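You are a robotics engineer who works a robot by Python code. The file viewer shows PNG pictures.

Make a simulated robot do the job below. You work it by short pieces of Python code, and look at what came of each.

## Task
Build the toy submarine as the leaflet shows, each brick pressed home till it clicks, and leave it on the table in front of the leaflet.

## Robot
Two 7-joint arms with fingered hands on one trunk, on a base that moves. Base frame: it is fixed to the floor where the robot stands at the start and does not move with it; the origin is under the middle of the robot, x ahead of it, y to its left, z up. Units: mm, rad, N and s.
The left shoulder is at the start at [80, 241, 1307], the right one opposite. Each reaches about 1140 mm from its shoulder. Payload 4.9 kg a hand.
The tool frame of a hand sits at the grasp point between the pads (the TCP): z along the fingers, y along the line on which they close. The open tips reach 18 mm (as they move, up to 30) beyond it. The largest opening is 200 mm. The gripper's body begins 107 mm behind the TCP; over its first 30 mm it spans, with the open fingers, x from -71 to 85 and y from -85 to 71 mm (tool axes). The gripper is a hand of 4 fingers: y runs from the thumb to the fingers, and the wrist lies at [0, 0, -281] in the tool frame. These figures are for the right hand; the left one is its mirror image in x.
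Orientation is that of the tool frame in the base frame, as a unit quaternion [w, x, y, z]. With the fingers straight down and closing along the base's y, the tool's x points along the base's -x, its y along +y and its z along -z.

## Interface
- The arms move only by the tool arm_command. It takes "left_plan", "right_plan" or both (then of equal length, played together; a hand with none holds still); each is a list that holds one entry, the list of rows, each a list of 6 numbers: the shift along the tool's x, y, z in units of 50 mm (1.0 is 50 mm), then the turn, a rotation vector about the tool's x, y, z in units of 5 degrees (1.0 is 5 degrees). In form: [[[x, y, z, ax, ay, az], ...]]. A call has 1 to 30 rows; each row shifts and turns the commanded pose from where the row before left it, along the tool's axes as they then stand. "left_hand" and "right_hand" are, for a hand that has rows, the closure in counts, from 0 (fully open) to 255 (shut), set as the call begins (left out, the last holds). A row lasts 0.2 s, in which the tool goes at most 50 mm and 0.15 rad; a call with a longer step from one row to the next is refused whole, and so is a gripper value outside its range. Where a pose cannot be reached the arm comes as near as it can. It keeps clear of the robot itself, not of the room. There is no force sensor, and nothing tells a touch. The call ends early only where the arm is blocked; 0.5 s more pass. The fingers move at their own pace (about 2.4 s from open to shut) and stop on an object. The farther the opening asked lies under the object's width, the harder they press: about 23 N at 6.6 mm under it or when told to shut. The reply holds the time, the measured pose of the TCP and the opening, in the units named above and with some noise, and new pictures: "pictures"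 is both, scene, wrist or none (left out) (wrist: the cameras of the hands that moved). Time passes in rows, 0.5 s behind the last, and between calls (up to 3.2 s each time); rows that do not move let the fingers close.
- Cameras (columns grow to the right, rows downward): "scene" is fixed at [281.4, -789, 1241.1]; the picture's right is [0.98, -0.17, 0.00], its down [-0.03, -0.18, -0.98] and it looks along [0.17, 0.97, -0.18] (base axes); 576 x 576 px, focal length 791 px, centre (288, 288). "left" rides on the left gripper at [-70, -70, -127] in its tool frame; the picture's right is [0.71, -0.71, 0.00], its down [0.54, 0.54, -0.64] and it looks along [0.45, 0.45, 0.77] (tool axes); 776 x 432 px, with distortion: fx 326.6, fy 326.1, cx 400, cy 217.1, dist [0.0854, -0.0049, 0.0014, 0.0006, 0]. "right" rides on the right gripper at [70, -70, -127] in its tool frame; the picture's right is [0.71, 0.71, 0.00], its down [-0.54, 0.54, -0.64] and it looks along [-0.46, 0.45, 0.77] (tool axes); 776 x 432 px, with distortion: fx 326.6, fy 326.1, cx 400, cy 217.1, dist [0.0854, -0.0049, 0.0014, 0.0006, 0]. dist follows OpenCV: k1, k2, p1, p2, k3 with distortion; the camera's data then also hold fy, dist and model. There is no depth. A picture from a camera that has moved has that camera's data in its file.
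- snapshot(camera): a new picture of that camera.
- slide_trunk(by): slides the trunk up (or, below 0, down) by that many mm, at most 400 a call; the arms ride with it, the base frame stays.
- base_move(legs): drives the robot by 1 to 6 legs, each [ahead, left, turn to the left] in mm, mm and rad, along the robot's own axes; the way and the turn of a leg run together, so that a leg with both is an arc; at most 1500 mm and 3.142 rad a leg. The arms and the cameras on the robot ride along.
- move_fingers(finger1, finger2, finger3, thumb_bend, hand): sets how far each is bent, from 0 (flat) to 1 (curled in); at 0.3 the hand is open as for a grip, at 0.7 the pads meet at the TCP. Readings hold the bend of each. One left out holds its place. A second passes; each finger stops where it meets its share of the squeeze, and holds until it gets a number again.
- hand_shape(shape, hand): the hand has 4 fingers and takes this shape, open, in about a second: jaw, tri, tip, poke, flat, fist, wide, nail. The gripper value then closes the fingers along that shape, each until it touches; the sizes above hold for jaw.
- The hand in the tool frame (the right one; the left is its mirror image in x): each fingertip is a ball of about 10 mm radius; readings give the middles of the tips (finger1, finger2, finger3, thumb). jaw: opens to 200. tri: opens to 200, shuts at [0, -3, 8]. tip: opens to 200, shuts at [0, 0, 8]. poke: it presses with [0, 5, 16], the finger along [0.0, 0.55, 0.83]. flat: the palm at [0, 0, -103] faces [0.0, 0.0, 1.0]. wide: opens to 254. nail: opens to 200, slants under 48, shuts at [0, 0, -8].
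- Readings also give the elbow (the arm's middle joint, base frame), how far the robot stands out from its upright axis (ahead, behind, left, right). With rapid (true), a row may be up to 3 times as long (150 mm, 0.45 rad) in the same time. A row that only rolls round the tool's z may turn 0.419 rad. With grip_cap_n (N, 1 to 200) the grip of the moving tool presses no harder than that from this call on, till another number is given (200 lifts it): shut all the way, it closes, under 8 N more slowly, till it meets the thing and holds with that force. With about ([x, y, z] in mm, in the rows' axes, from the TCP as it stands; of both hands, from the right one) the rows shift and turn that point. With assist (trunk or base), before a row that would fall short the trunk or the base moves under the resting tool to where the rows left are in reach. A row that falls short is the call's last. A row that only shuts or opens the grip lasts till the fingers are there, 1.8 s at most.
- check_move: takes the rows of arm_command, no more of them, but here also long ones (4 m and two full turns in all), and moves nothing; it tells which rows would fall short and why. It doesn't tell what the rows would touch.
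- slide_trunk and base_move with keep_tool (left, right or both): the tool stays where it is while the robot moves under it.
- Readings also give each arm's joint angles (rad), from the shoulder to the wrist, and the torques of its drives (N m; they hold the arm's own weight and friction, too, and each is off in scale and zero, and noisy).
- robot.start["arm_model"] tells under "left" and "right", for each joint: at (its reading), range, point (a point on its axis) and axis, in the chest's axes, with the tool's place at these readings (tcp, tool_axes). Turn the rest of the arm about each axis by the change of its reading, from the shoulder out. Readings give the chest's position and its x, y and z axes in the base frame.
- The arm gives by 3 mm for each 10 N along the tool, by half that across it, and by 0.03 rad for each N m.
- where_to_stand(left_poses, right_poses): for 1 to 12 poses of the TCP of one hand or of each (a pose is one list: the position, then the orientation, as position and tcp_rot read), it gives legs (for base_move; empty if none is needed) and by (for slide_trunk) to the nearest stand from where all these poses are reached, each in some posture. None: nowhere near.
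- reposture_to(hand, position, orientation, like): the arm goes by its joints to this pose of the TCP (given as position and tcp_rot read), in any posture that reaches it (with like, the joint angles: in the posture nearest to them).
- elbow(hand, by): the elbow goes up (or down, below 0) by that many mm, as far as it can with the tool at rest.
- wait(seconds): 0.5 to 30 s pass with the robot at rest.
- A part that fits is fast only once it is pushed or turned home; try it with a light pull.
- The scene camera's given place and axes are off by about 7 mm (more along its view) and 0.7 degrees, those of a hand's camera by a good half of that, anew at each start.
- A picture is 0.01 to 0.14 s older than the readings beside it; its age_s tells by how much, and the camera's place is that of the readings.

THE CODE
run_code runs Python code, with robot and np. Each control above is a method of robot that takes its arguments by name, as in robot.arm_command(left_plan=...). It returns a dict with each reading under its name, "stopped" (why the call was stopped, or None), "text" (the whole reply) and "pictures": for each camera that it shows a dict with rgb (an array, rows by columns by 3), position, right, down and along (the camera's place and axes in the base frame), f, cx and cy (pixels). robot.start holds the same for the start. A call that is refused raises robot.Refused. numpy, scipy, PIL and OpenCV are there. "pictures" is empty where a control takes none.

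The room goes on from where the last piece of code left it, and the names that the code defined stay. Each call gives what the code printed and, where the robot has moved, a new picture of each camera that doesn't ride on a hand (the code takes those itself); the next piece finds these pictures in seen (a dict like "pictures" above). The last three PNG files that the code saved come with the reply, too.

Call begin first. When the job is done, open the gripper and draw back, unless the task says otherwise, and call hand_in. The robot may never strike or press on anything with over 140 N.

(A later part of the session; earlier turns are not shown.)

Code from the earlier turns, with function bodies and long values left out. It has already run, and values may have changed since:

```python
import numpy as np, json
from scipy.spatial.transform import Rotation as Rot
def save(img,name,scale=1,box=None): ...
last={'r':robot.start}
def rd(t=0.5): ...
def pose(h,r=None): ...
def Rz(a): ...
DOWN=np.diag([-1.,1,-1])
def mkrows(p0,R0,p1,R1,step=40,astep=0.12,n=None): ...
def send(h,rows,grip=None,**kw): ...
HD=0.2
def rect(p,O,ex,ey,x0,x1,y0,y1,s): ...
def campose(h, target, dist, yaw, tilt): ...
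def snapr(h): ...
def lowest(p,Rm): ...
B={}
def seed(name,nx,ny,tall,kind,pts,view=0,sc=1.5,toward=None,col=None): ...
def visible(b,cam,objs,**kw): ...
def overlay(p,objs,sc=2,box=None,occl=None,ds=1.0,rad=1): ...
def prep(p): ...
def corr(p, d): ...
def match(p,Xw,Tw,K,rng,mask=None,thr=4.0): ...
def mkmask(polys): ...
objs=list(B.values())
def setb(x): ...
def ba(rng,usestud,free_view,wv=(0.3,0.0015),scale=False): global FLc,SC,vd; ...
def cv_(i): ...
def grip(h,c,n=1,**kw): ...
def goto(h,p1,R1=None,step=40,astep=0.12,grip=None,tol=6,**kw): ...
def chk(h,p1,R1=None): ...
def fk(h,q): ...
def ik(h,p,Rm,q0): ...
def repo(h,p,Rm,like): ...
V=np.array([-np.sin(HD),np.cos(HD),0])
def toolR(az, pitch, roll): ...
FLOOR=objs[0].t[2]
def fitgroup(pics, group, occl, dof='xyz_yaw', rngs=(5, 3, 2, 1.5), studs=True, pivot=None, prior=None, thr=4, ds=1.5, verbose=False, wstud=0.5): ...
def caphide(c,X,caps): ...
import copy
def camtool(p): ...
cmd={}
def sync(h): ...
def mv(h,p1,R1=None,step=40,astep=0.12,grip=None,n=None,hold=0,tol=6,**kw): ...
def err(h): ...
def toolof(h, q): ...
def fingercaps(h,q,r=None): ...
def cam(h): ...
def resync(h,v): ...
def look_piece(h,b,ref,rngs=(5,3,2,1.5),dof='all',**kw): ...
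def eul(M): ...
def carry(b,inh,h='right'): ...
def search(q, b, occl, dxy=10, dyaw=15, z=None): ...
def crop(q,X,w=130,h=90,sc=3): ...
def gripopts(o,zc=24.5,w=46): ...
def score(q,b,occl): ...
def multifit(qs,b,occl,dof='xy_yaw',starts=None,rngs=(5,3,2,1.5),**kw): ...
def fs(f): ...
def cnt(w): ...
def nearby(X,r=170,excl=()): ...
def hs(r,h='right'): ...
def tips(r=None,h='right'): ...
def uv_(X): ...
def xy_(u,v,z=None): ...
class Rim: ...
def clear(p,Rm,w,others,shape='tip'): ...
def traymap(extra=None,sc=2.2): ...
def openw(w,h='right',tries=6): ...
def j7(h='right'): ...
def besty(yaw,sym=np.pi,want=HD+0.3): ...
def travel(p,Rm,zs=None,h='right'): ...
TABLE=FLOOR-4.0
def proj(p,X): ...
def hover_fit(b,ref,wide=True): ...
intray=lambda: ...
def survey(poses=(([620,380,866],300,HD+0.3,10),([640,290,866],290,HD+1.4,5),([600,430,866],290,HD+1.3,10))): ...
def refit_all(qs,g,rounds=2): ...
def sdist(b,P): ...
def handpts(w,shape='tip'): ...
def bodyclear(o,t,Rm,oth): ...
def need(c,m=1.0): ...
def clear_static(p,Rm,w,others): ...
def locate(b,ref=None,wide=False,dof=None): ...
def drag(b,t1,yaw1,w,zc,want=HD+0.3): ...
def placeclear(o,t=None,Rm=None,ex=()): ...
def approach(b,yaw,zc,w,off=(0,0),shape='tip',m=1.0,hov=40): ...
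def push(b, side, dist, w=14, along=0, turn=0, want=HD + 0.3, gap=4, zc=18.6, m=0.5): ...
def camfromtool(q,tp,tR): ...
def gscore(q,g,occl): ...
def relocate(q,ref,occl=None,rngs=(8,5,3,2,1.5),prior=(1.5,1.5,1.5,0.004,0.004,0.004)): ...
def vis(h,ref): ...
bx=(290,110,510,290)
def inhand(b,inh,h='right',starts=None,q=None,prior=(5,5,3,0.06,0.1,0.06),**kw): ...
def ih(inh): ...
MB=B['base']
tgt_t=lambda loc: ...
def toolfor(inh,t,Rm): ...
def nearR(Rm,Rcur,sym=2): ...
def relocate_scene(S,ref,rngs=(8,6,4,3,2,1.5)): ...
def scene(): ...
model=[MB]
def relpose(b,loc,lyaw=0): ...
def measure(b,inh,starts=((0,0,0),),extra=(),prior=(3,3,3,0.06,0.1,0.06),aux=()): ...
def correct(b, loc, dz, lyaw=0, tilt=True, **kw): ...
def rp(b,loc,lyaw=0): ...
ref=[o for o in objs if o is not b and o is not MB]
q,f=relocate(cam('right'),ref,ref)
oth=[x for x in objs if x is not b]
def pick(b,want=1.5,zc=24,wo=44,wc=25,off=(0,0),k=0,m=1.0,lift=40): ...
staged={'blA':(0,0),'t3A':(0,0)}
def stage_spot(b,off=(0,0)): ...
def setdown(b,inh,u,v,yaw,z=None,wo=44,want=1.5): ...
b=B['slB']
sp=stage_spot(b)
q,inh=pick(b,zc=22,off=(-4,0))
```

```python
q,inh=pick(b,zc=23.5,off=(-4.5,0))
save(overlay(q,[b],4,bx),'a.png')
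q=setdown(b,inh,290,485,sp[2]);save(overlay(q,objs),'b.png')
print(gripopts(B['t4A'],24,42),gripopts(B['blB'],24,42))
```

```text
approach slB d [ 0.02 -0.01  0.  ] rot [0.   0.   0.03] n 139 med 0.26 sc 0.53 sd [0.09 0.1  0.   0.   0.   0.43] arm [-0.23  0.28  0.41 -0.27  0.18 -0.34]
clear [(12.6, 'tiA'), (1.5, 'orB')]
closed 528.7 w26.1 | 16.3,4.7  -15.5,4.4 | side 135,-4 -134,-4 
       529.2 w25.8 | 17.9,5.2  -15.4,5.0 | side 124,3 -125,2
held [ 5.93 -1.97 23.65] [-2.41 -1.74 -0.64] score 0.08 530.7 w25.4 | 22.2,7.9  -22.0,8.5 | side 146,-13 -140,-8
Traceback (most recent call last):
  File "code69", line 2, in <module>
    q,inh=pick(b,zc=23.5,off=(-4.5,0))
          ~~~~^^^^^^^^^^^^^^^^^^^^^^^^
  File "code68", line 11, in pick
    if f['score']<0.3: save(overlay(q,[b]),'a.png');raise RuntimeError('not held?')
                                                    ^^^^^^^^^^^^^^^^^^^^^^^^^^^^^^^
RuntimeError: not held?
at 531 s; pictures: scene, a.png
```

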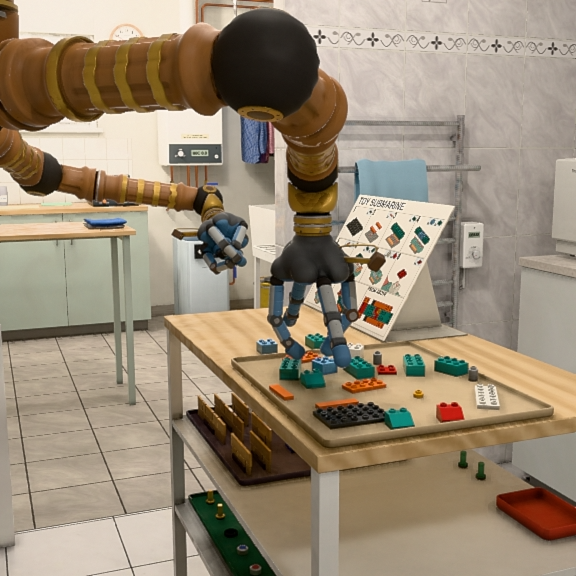

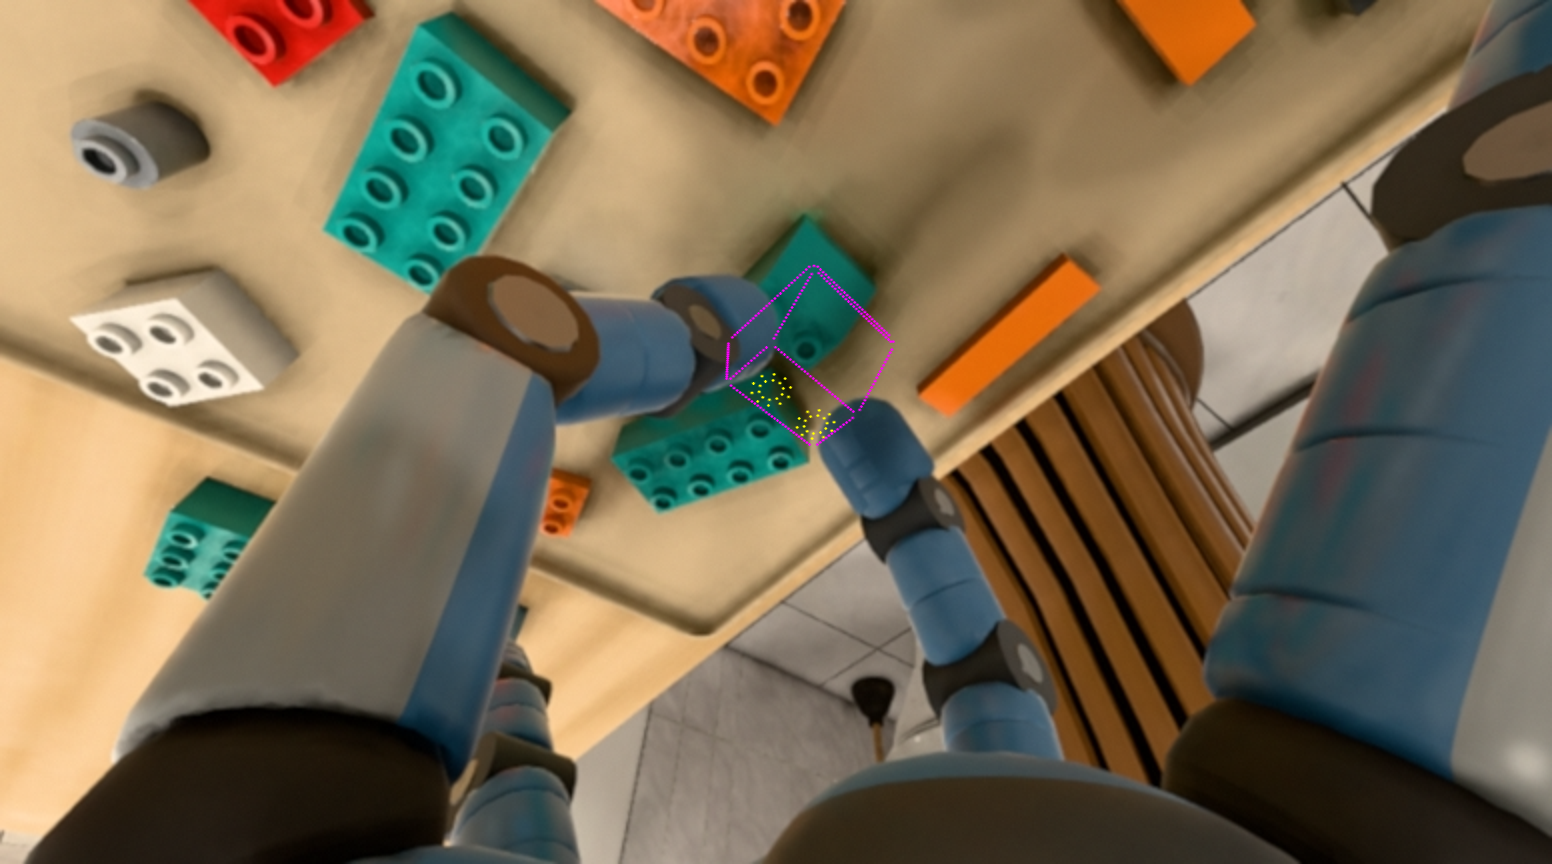

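```python
def pick(b,want=1.5,zc=22,wo=44,wc=25,off=(0,0),k=0,m=1.0,lift=40,cap=3):
    pg,Rg,ref=approach(b,besty(b.yaw+k*np.pi/2,want=want),zc,wo,off=off,m=m)
    mv('right',pg+[0,0,20],Rg);t=np.array(last['r']['right_fingertips'])
    if abs(t[1,1]-t[3,1]-20-wo)>5: raise RuntimeError('opening '+tips())
    mv('right',pg,step=7)
    inh=(Rg.T@(b.t-pg),Rg.T@b.R)
    grip('right',cnt(wc),2,grip_cap_n=cap);t1=tips();rd();t2=tips();rd();print('closed',t1,'\n      ',t2,'\n      ',tips())
    mv('right',pg+[0,0,lift],step=8)
    q,f,inh=inhand(b,inh);print('held',ih(inh),'score %.2f'%f['score'],tips())
    if f['score']<0.3: save(overlay(q,[b]),'a.png');raise RuntimeError('not held?')
    return q,inh
def relost(b,t,yaw):
    b.t=np.array([t[0],t[1],FLOOR if uv_(t)[1]<440 else TABLE]);b.R=Rz(yaw)
    grip('right',120,2,grip_cap_n=3);rd();q,f,v=locate(b,wide=True);print(b.name,fs(f),uv_(b.t),np.degrees(b.yaw));return q
q=relost(b,xy_(98,263),np.radians(-85))
q,inh=pick(b,zc=22,off=(-4.5,0),m=-1)
save(overlay(q,[b],4,bx),'a.png')
```

```text
slB d [-0.49  0.42  0.  ] rot [0.   0.   0.55] n 162 med 0.26 sc 0.51 sd [0.08 0.1  0.   0.   0.   0.41] [101.12 260.76] -84.44647969895023
approach slB d [-0.04  0.02  0.  ] rot [0.   0.   0.08] n 140 med 0.27 sc 0.51 sd [0.08 0.1  0.   0.   0.   0.43] arm [-0.14  0.58  0.18  0.12 -0.1   0.05]
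clear [(12.3, 'tiA'), (-0.0, 'orB')]
closed 541.1 w28.8 | 21.7,7.3  -22.1,7.0 | side 134,-3 -136,-5 
       541.6 w28.8 | 21.7,7.3  -22.1,7.0 | side 136,-5 -136,-5 
       542.1 w28.8 | 21.7,7.3  -22.1,7.0 | side 136,-5 -132,-3
held [ 6.73 -1.63 22.13] [ 1.02 -1.09 -0.45] score 0.09 543.6 w25.6 | 21.5,8.5  -22.1,8.4 | side 144,-11 -146,-12
Traceback (most recent call last):
  File "code70", line 17, in <module>
    q,inh=pick(b,zc=22,off=(-4.5,0),m=-1)
          ~~~~^^^^^^^^^^^^^^^^^^^^^^^^^^^
  File "code70", line 11, in pick
    if f['score']<0.3: save(overlay(q,[b]),'a.png');raise RuntimeError('not held?')
                                                    ^^^^^^^^^^^^^^^^^^^^^^^^^^^^^^^
RuntimeError: not held?
at 544 s; pictures: scene, a.png
```

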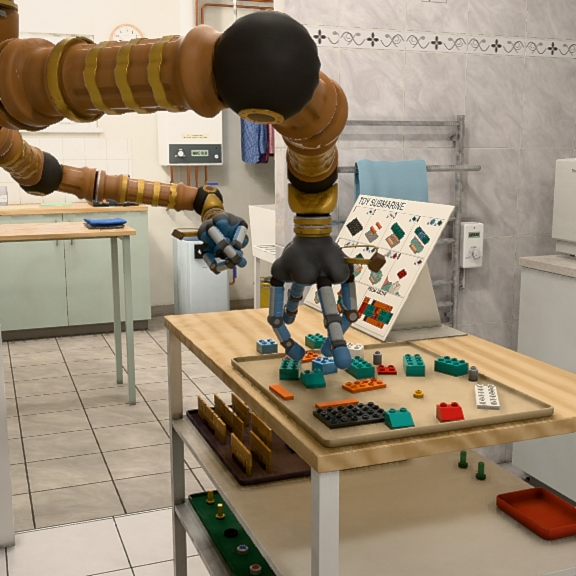

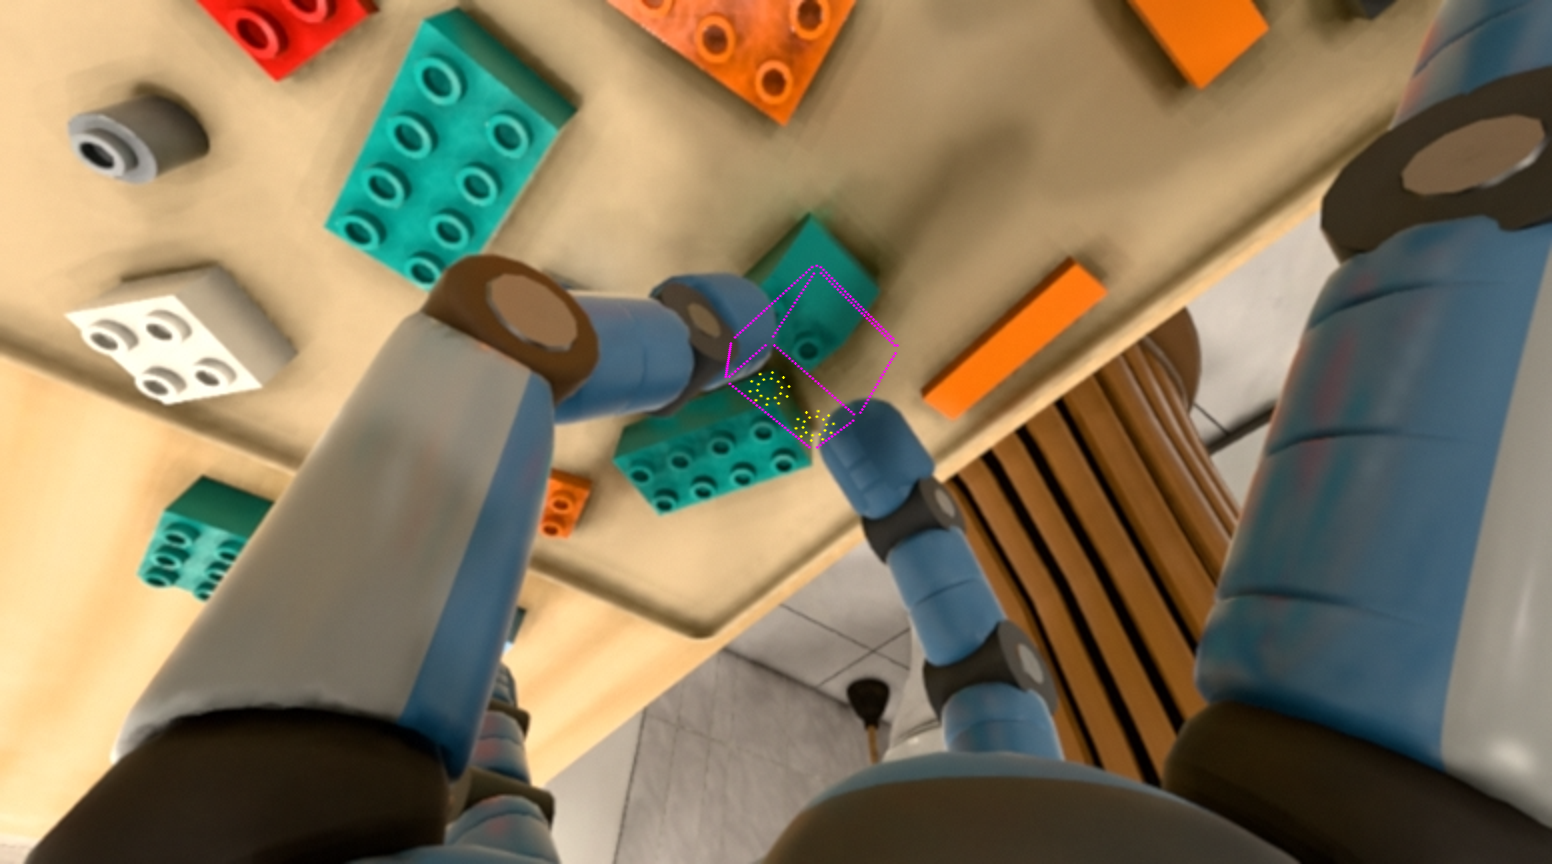

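```python
q=relost(b,b.t*0+xy_(101,261),np.radians(-84.5))
pg,Rg,ref=approach(b,besty(b.yaw,want=1.5),19.5,44,off=(-5,0),m=-3)
mv('right',pg+[0,0,20],Rg);mv('right',pg,step=7);inh=(Rg.T@(b.t-pg),Rg.T@b.R)
q,f,inh=inhand(b,inh);print(ih(inh),round(f['score'],2))
grip('right',cnt(21),2,grip_cap_n=3);print(tips());rd();print(tips())
q,f,inh=inhand(b,inh);print(ih(inh),round(f['score'],2));q1=q
for dz in(2,5,10,20):
    mv('right',pg+[0,0,dz],step=3);q,f,inh=inhand(b,inh);print(dz,ih(inh),round(f['score'],2),tips())
save(np.hstack([overlay(q1,[],3.5,bx),overlay(q,[b],3.5,bx)]),'a.png')
```

```text
slB d [0.06 0.1  0.  ] rot [0.   0.   1.15] n 163 med 0.23 sc 0.54 sd [0.08 0.09 0.   0.   0.   0.39] [102.06 260.89] -85.34741986307243
approach slB d [ 0.05 -0.03  0.  ] rot [0.  0.  0.1] n 137 med 0.30 sc 0.49 sd [0.09 0.1  0.   0.   0.   0.45] arm [-0.41 -0.02 -0.28  0.04 -0.15  0.48]
clear [(11.6, 'tiA'), (-2.5, 'orB')]
[ 5.54  0.42 18.92] [0.03 0.42 0.33] 0.44
554.6 w23.6 | 22.2,8.0  -21.0,7.9 | side 134,-5 -133,-4
555.1 w23.6 | 22.2,8.0  -22.8,7.7 | side 132,-2 -132,-2
[ 5.57 -0.08 20.29] [ 1.    2.04 -0.07] 0.39
2 [ 4.81  1.01 21.56] [4.03 1.02 1.  ] 0.39 555.9 w23.7 | 21.2,8.6  -22.8,7.7 | side 132,-2 -132,-2
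5 [ 2.52  2.13 23.71] [ 6.69 -7.37  2.14] 0.38 556.5 w23.3 | 21.2,8.6  -22.8,7.7 | side 132,-2 -131,-2
10 [-0.47  3.23 26.4 ] [  7.18 -15.49   1.83] 0.4 557.5 w22.4 | 19.2,8.6  -20.9,6.9 | side 132,-2 -131,-2
20 [ 0.51  1.21 22.97] [  3.77 -20.8    1.11] 0.48 558.8 w22.3 | 19.2,8.6  -20.9,6.9 | side 132,-2 -131,-2
at 559 s; pictures: scene, a.png
```

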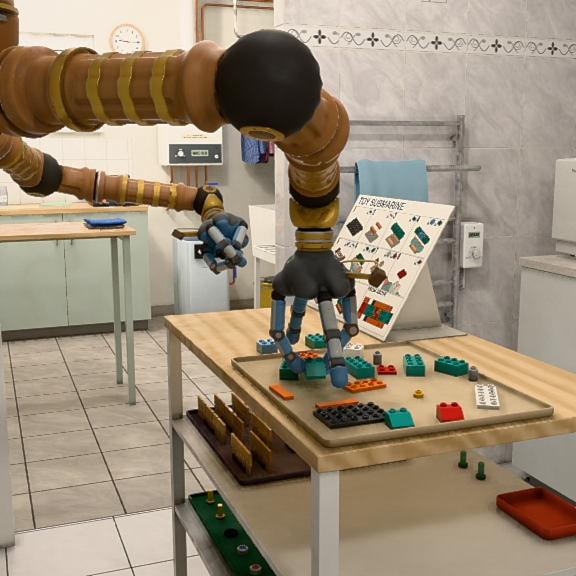

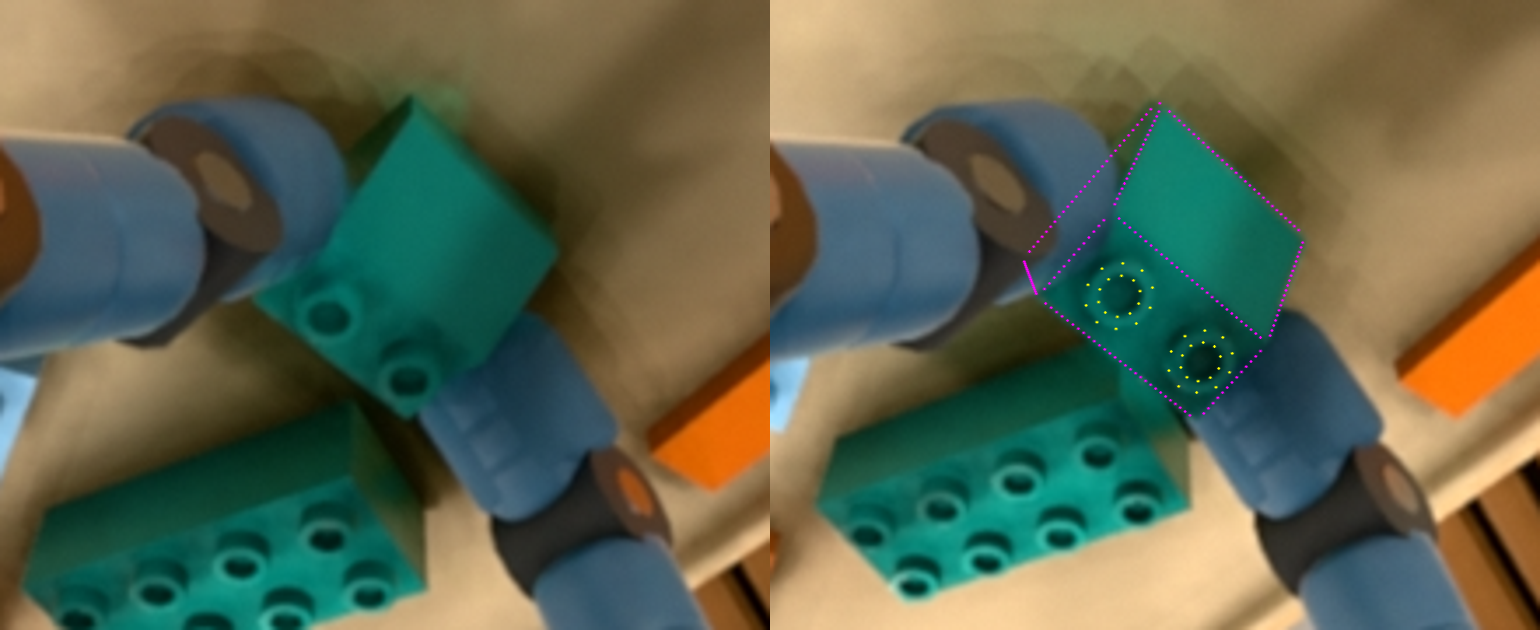

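```python
Rs=Rz(HD+np.pi/2)@DOWN
travel(xy_(290,485,TABLE+50),Rs);q,f,inh=inhand(b,inh);print(ih(inh),round(f['score'],2),tips())
e=err('right')
for z in(30,25,22,20):
    mv('right',xy_(290,485,TABLE+z-e[2]),step=3);q,f,inh=inhand(b,inh,starts=[(0,0,0),(2,0,0),(-2,0,0),(0,0,-2)],prior=(5,5,3,0.06,0.3,0.06));print(z,ih(inh),round(f['score'],2),b.t[2]-TABLE)
openw(44);mv('right',cmd['right'][0]+[0,0,35],step=12)
b.t=xy_(290,480,TABLE);b.R=Rz(np.radians(-78.5));q=cam('right');search(q,b,objs,8,10);print(fs(multifit([q],b,objs)));staged['slB']=0
save(overlay(q,objs),'a.png')
gripopts(B['t4A'],21,42);gripopts(B['blB'],21,42)
```

```text
[ 0.46  0.72 22.33] [  3.51 -22.53   0.15] 0.58 562.6 w22.3 | 19.2,8.6  -20.9,6.9 | side 132,-2 -131,-2
30 [ 0.75  0.38 21.86] [  3.22 -22.45   0.07] 0.54 8.94955648668929
25 [ 1.27  0.43 21.63] [  2.97 -20.12   0.22] 0.52 3.8933024681899724
22 [ 1.53  1.5  22.12] [  3.25 -14.78   1.14] 0.47 0.2261777932029645
20 [ 1.85  2.2  22.09] [  4.7  -11.16   1.77] 0.44 -0.4792720158006887
d [0.15 0.41 0.  ] rot [ 0.   0.  -1.9] n 133 med 0.39 sc 0.36 sd [0.1  0.12 0.   0.   0.   0.5 ]
t4A 0 [(-1.3, 'blB'), (0.1, 'rim')]
blB 0 [(-4.1, 't4C'), (-1.0, 'orA')]
blB 1 [(11.0, 't4C'), (2.0, 'rim')]
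at 570 s; pictures: scene, a.png
```

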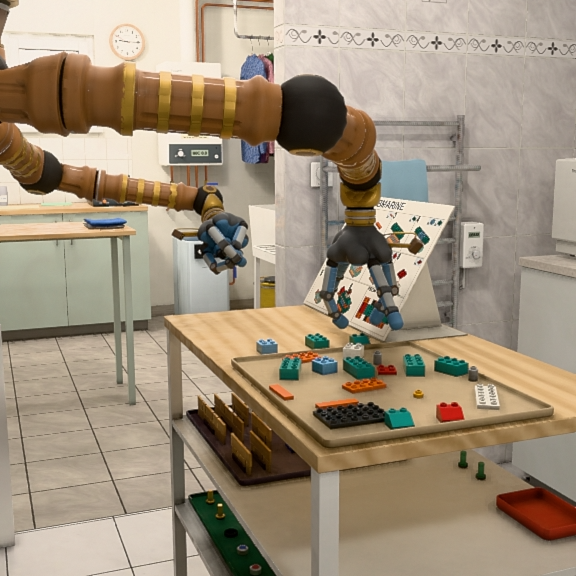

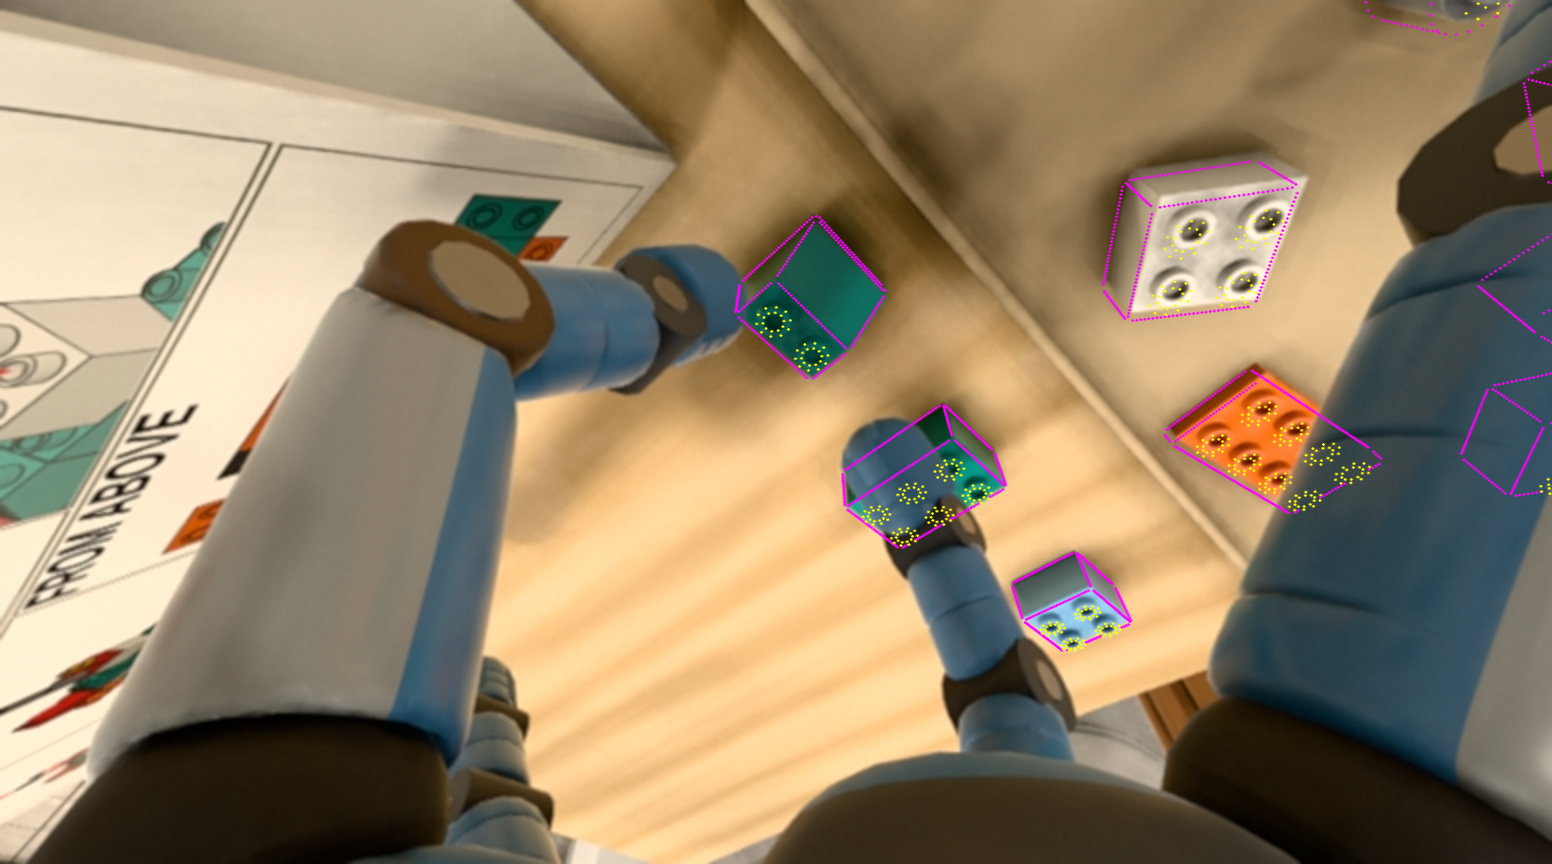

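```python
def TR(yaw,lean=0): return Rz(yaw)@Rot.from_euler('y',np.radians(lean)).as_matrix()@DOWN
def push(b,side,dist,w=14,along=0,turn=0,want=HD+0.3,gap=4,zc=18.6,m=0.5,ms=2,end=False):
    # two tips stand beside a side (side=+1: at local +y, or +x with end) and shove the part by dist, turning by turn
    e=-np.pi/2 if end else 0;half=(b.nx if end else b.ny)*8
    ty=besty(b.yaw+e+np.pi/2,want=want);k=ty-b.yaw-e;oth=[o for o in objs if o is not b]
    loc=np.array([along,side*(half+10+gap),0])
    travel(b.t+Rz(b.yaw+e)@loc+[0,0,zc+35],Rz(ty)@DOWN)
    if last['r']['right_shape']!='tip': last['r']=robot.hand_shape(shape='tip',hand='right')
    openw(w);q,f,v=locate(b);print(b.name,fs(f),'arm',v);resync('right',v)
    t0=b.t.copy();y0=b.yaw+e;path=[];t=t0.copy();loc2=np.array([along,side*(half+7),0]);n=max(2,int(dist/6))
    path.append((t0+Rz(y0)@loc,y0))
    for i in range(n+1):
        y=y0+turn*i/n
        if i: t=t+Rz(y-turn/n/2)@[0,-side*dist/n,0]
        path.append((t+Rz(y)@loc2,y));bc=bodyclear(b,t,Rz(y-e),oth)
        if bc<1.5: raise RuntimeError('body %d %.1f'%(i,bc))
    for lean in(0,2,-2,4,-4,6,-6):
        cs=[clear_static(p+[0,0,zc],TR(y+k,lean),w,oth) for p,y in path]
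        if min(c[1][0] for c in cs)>=ms: break
    else: raise RuntimeError('side '+str(cs))
    if min(c[0][0] for c in cs)<m: raise RuntimeError('pinch '+str(cs))
    P=lambda p,y,dz=0:(p+[0,0,zc-8+dz]-TR(y+k,lean)@[0,0,8],TR(y+k,lean))
    mv('right',*P(*path[0],14),step=12);mv('right',*P(*path[0]),step=3);print('lean',lean,tips())
    rows=[];p0,R0=cmd['right']
    for p,y in path[1:]:
        p,R1=P(p,y);rows+=mkrows(p0,R0,p,R1,4,0.05);p0,R0=p,R1
    send('right',rows);cmd['right']=(p0,R0)
    mv('right',p0+Rz(y)@[0,side*4,2]);mv('right',cmd['right'][0]+[0,0,35],step=12)
    b.t=t.copy();b.R=Rz(y-e);q,f,v=locate(b,wide=True);print('after',fs(f),uv_(b.t),np.degrees(b.yaw));return q
b=B['tiB'];oth=[x for x in objs if x is not b]
q=push(b,-1,38,gap=-2.5,m=-5,want=1.5)
print(clear(b.t,Rz(b.yaw)@DOWN,26,oth,'nail'))
save(overlay(q,objs),'a.png')
```

```text
tiB d [-0.05 -0.02  0.  ] rot [0.   0.   0.02] n 53 med 0.13 sc 0.62 sd [0.12 0.13 0.   0.   0.   0.33] arm [ 0.1  -1.15  0.38 -0.   -0.03 -0.34]
Traceback (most recent call last):
  File "code73", line 32, in <module>
    q=push(b,-1,38,gap=-2.5,m=-5,want=1.5)
  File "code73", line 21, in push
    else: raise RuntimeError('side '+str(cs))
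          ^^^^^^^^^^^^^^^^^^^^^^^^^^^^^^^^^^^
RuntimeError: side [[(-3.8, 'base'), (7.4, 'rim')], [(-3.3, 'base'), (6.9, 'rim')], [(3.0, 'base'), (1.2, 'rim')], [(9.3, 'base'), (-3.8, 'rim')], [(15.6, 'base'), (-5.6, 'rim')], [(21.5, 'base'), (-4.7, 'rim')], [(26.7, 'orA'), (-0.3, 'rim')], [(22.0, 'orA'), (5.4, 'rim')]]
at 578 s; pictures: scene
```

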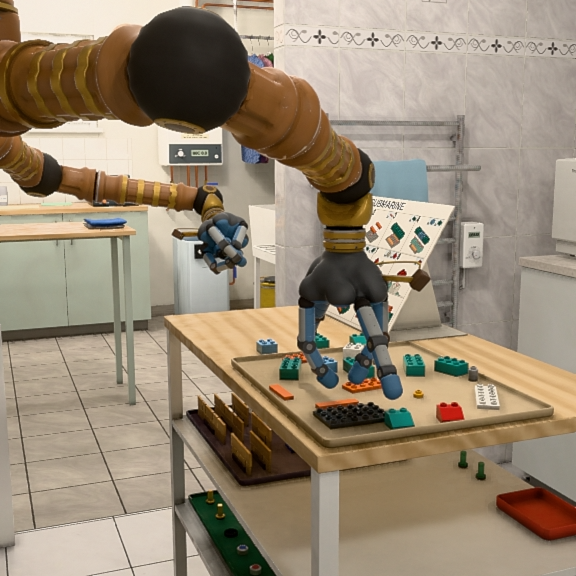

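```python
for lean in(-1,-2,-2.5,-3,-3.5):
    print(lean,min((clear_static(b.t+b.R@[0,-15+d,18.6],TR(b.yaw+np.pi/2,lean),14,oth)[1] for d in range(0,39,4))))
import inspect
```

```text
-1 (-1.7, 't4A')
-2 (0.9, 't4A')
-2.5 (2.1, 't4A')
-3 (2.0, 'rim')
-3.5 (0.7, 'rim')
at 578 s; pictures: none, as the robot has not moved
```

```python
q=push(b,-1,38,gap=-2.5,m=-5,want=1.5,ms=0.5)
print(clear(b.t,Rz(b.yaw)@DOWN,26,oth,'nail'))
save(overlay(q,objs),'a.png')
```

```text
tiB d [-0.01  0.02  0.  ] rot [ 0.    0.   -0.21] n 58 med 0.20 sc 0.61 sd [0.13 0.12 0.   0.   0.   0.32] arm [ 0.04  0.14 -0.67 -0.04 -0.12  0.15]
lean -2 584.0 w15.3 | 17.0,7.4  -16.2,8.0 | side 146,-13 -146,-13
after d [-0.05  0.08  0.  ] rot [0.   0.   1.32] n 71 med 0.21 sc 0.66 sd [0.13 0.12 0.   0.   0.   0.29] [ 93.03 187.4 ] 10.76433293137899
[(3.6, 'base'), (8.2, 'orA')]
at 589 s; pictures: scene, a.png
```

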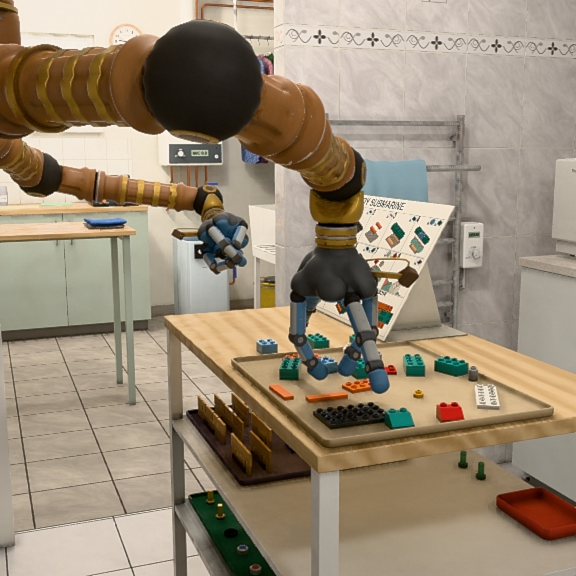

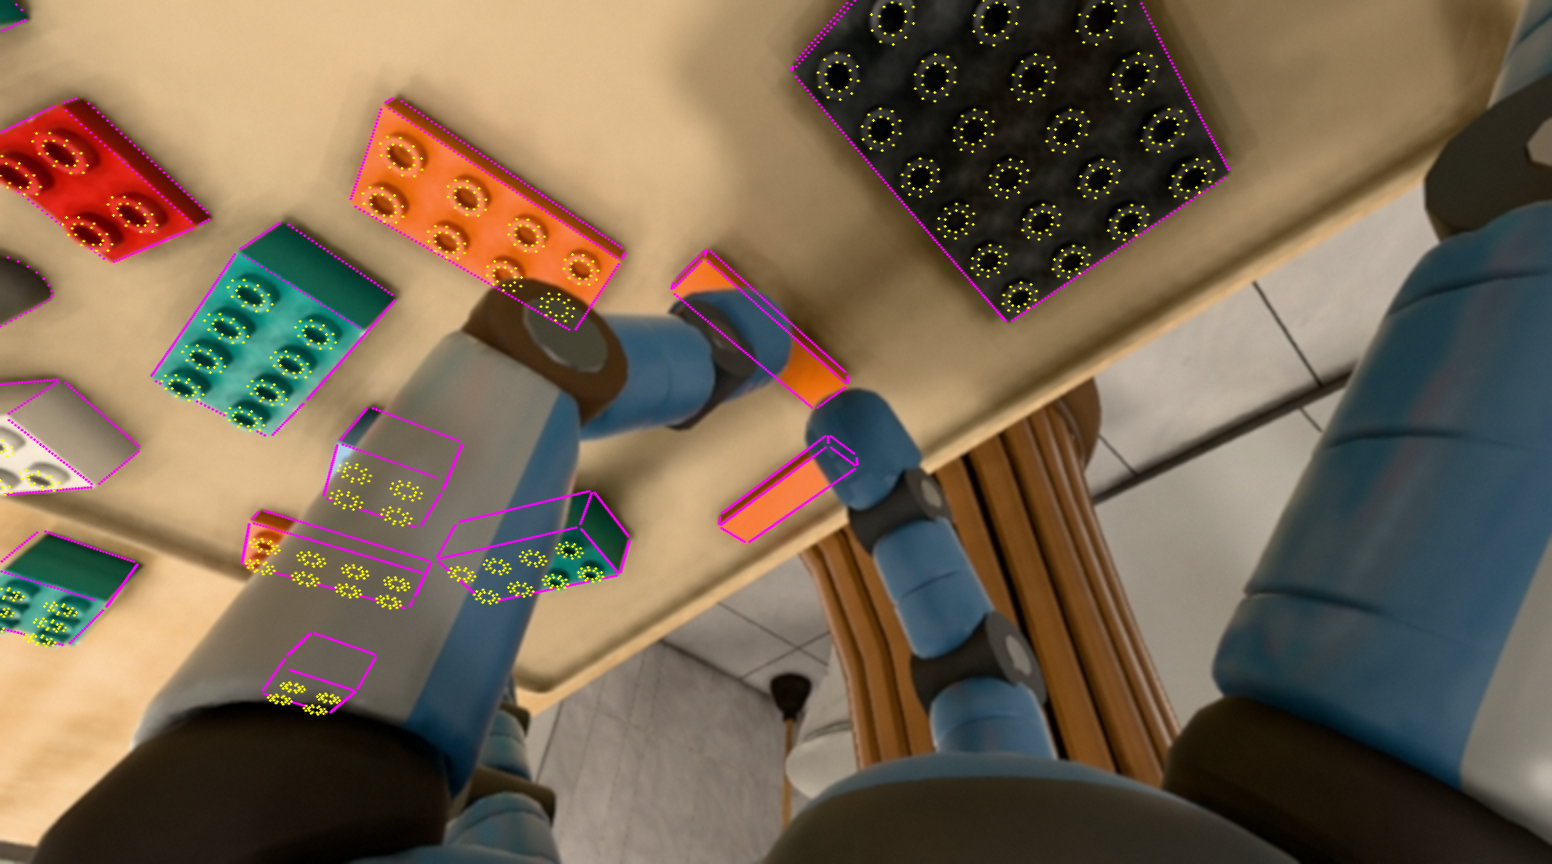

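```python
def nail_down(b,wo,want=0.3,off=(0,0),m=1.0,zt=-0.5):
    pg,Rg,ref=approach(b,besty(b.yaw,want=want),0,wo,shape='nail',hov=55,off=off,m=m)
    mv('right',pg+[0,0,12],Rg,step=12);q,f,v=locate(b,ref);resync('right',v)
    pg=b.t+b.R@[off[0],off[1],0];Rg=Rz(besty(b.yaw,want=np.arctan2(-Rg[1,0],-Rg[0,0])))@DOWN
    mv('right',pg+[0,0,3],Rg,step=5);mv('right',pg+[0,0,zt],step=2);q,f,v=locate(b,ref);tp,tR=toolof('right',q)
    inh=(tR.T@(b.t-tp),tR.T@b.R);print('down',v,ih(inh),tips())
    return pg,Rg,ref,inh
pg,Rg,ref,inh=nail_down(b,26)
grip('right',cnt(7),2,grip_cap_n=4);print(tips());rd();print(tips());rd();print(tips())
q,f,inh=inhand(b,inh);print(ih(inh),round(f['score'],2));q1=q
for dz in(2,5,10,20):
    mv('right',pg+[0,0,dz],step=3);q,f,inh=inhand(b,inh);print(dz,ih(inh),round(f['score'],2),tips())
save(np.hstack([overlay(q1,[],3.5,bx),overlay(q,[b],3.5,bx)]),'a.png')
```

```text
approach tiB d [0.6  0.17 0.  ] rot [ 0.    0.   -0.01] n 102 med 0.15 sc 0.69 sd [0.16 0.09 0.   0.   0.   0.3 ] arm [ 1.83  1.41  0.59  0.13 -0.07 -0.17]
clear [(3.7, 'base'), (8.4, 'orA')]
down [ 0.19 -0.65  0.91 -0.35  0.03  0.11] [0.02 0.74 0.4 ] [ 0.34 -0.09 -0.  ] 602.6 w26.4 | 23.4,-8.4  -21.9,-7.9 | side 145,-12 -146,-13
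604.3 w8.8 | 13.0,-9.2  -14.2,-8.4 | side 133,-2 -135,-5
604.8 w6.8 | 10.9,-9.3  -10.6,-9.2 | side 131,-1 -128,-0
605.3 w8.3 | 12.4,-10.0  -13.0,-8.8 | side 146,-13 -144,-12
[0.25 0.97 2.7 ] [ 1.59 -1.12 -0.68] 0.71
2 [-0.07  0.67  4.09] [ 1.88 -1.17 -0.57] 0.73 606.3 w7.7 | 13.5,-9.0  -13.0,-8.8 | side 146,-13 -146,-13
5 [0.18 0.96 5.16] [ 3.86 -1.16 -0.42] 0.69 607.0 w7.5 | 13.7,-7.9  -13.0,-8.8 | side 146,-13 -146,-13
10 [1.34 0.69 5.84] [ 8.5  -0.46 -0.37] 0.67 607.9 w6.5 | 13.8,-8.4  -13.0,-8.8 | side 146,-13 -146,-13
20 [-0.18  1.27  6.03] [ 9.22 -1.99 -0.89] 0.61 609.2 w6.5 | 13.6,-8.7  -13.0,-8.8 | side 146,-13 -146,-13
at 609 s; pictures: scene, a.png
```

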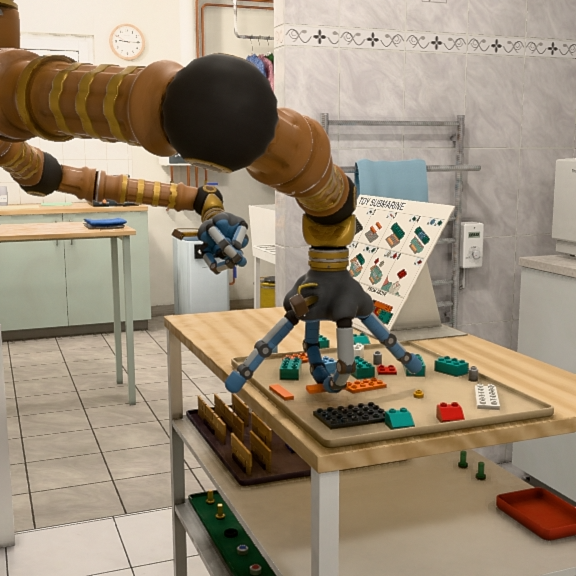

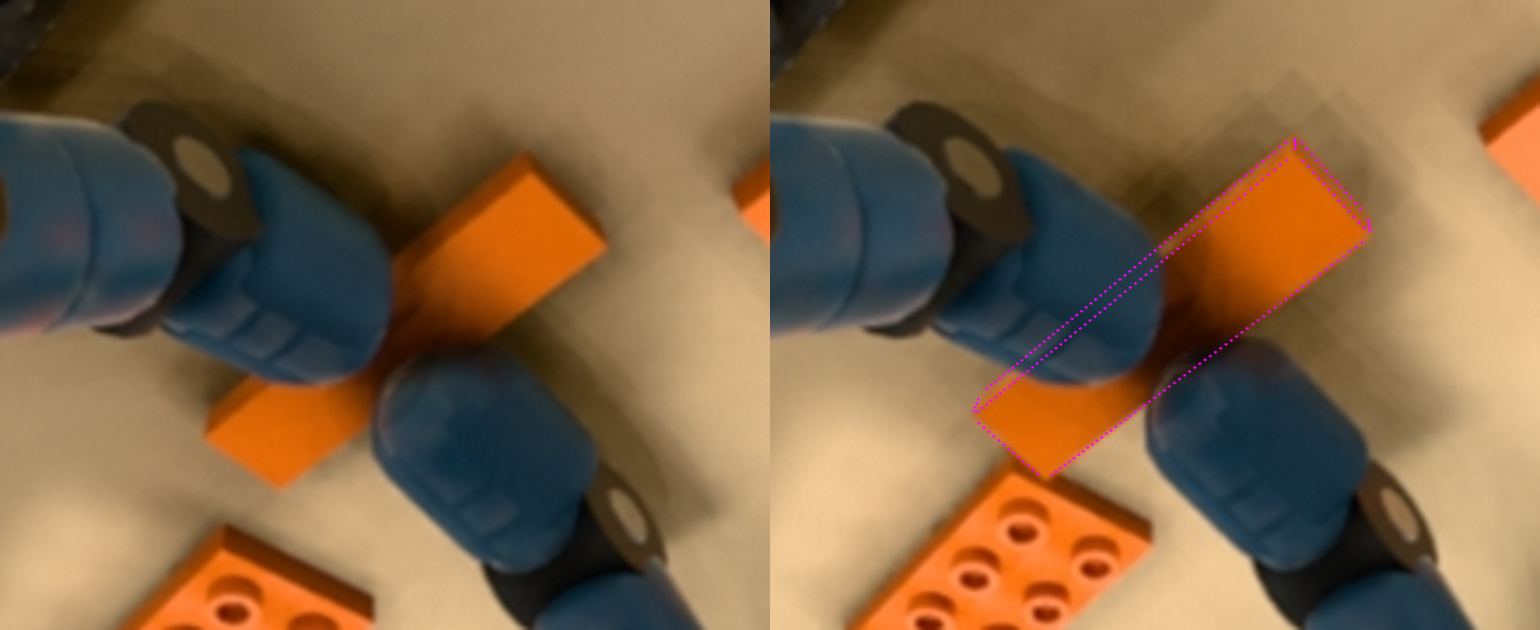

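```python
def hover_over(b,inh,loc,lyaw=0,dz=14,want=None,step=12):
    # carry the held part, tool upright, to dz over its place
    Rt=MB.R@Rz(lyaw);R0=cmd['right'][1];cur=R0@inh[1];ry=np.arctan2(cur[1,0],cur[0,0]);ty=np.arctan2(-R0[1,0],-R0[0,0])
    sym=2*np.pi if b.kind=='slope' else np.pi/2 if b.nx==b.ny and False else np.pi
    t=besty(MB.yaw+lyaw-ry+ty,sym,want if want is not None else ty) if b.kind!='round' else want
    Rm=Rz(t)@DOWN;p=tgt_t(loc)+[0,0,dz]-Rm@inh[0];p0=cmd['right'][0];zs=max(p0[2],p[2]+25,FLOOR+50)
    if zs>p0[2]+1: mv('right',[p0[0],p0[1],zs],step=step)
    mv('right',[p[0],p[1],zs],Rm,step=step*1.5,astep=0.08);mv('right',p,step=8)
loc=[0,24,6.4];hover_over(b,inh,loc,dz=12)
aux=[B['slA'],B['orA'],B['yel'],B['tiA']]
q,f,inh,v=measure(b,inh,aux=aux,starts=[(0,0,0),(0,0,1.5),(0,0,-1.5),(0,2,0),(0,-2,0)]);print(rp(b,loc),ih(inh),v,f['score'],f['ms'])
# refit the plate in this view
q0=relocate(cam('right'),aux+[B['t4C'],B['t4A'],B['slR'],B['w6']],objs)[0];print(fs(multifit([q0],MB,objs)))
for i in range(2):
    correct(b,loc,7,tilt=False,step=5)
    q,f,inh,v=measure(b,inh);print(rp(b,loc),ih(inh),v,f['score'],f['ms'],f['sd'])
S=scene();save(overlay(q,model+[b],4,(250,60,560,300)),'a.png');save(overlay(S,model+[b],9,(290,370,420,440)),'b.png')
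```

```text
rel [-1.45 -2.28 12.49] ang [11.85  2.84 -1.89] [0.75 0.73 6.45] [12.04  2.45 -2.96] [-0.17 -1.77  0.9  -0.21  0.25  0.06] 0.6138005180669504 0.47002729877607424
d [-0.07 -0.32  0.  ] rot [ 0.    0.   -0.41] n 287 med 0.59 sc 0.21 sd [0.08 0.08 0.   0.   0.   0.14]
rel [0.33 0.06 8.95] ang [13.02  3.26 -0.27] [0.83 0.73 6.26] [13.17  2.86 -2.89] [ 0.24 -1.65  2.66 -0.09  0.08 -0.29] 0.6807026095868645 0.42742019290427297 [0.24 0.53 0.84 1.27 1.11 0.64]
rel [-0.69 -1.13  7.13] ang [12.69  3.01 -0.83] [0.87 0.51 6.04] [13.13  2.21 -3.88] [-0.21 -2.62  2.57 -0.44  0.37 -0.08] 0.7021186301594372 0.4485240004199917 [0.25 0.72 1.16 1.28 2.3  1.43]
at 615 s; pictures: scene, a.png, b.png
```

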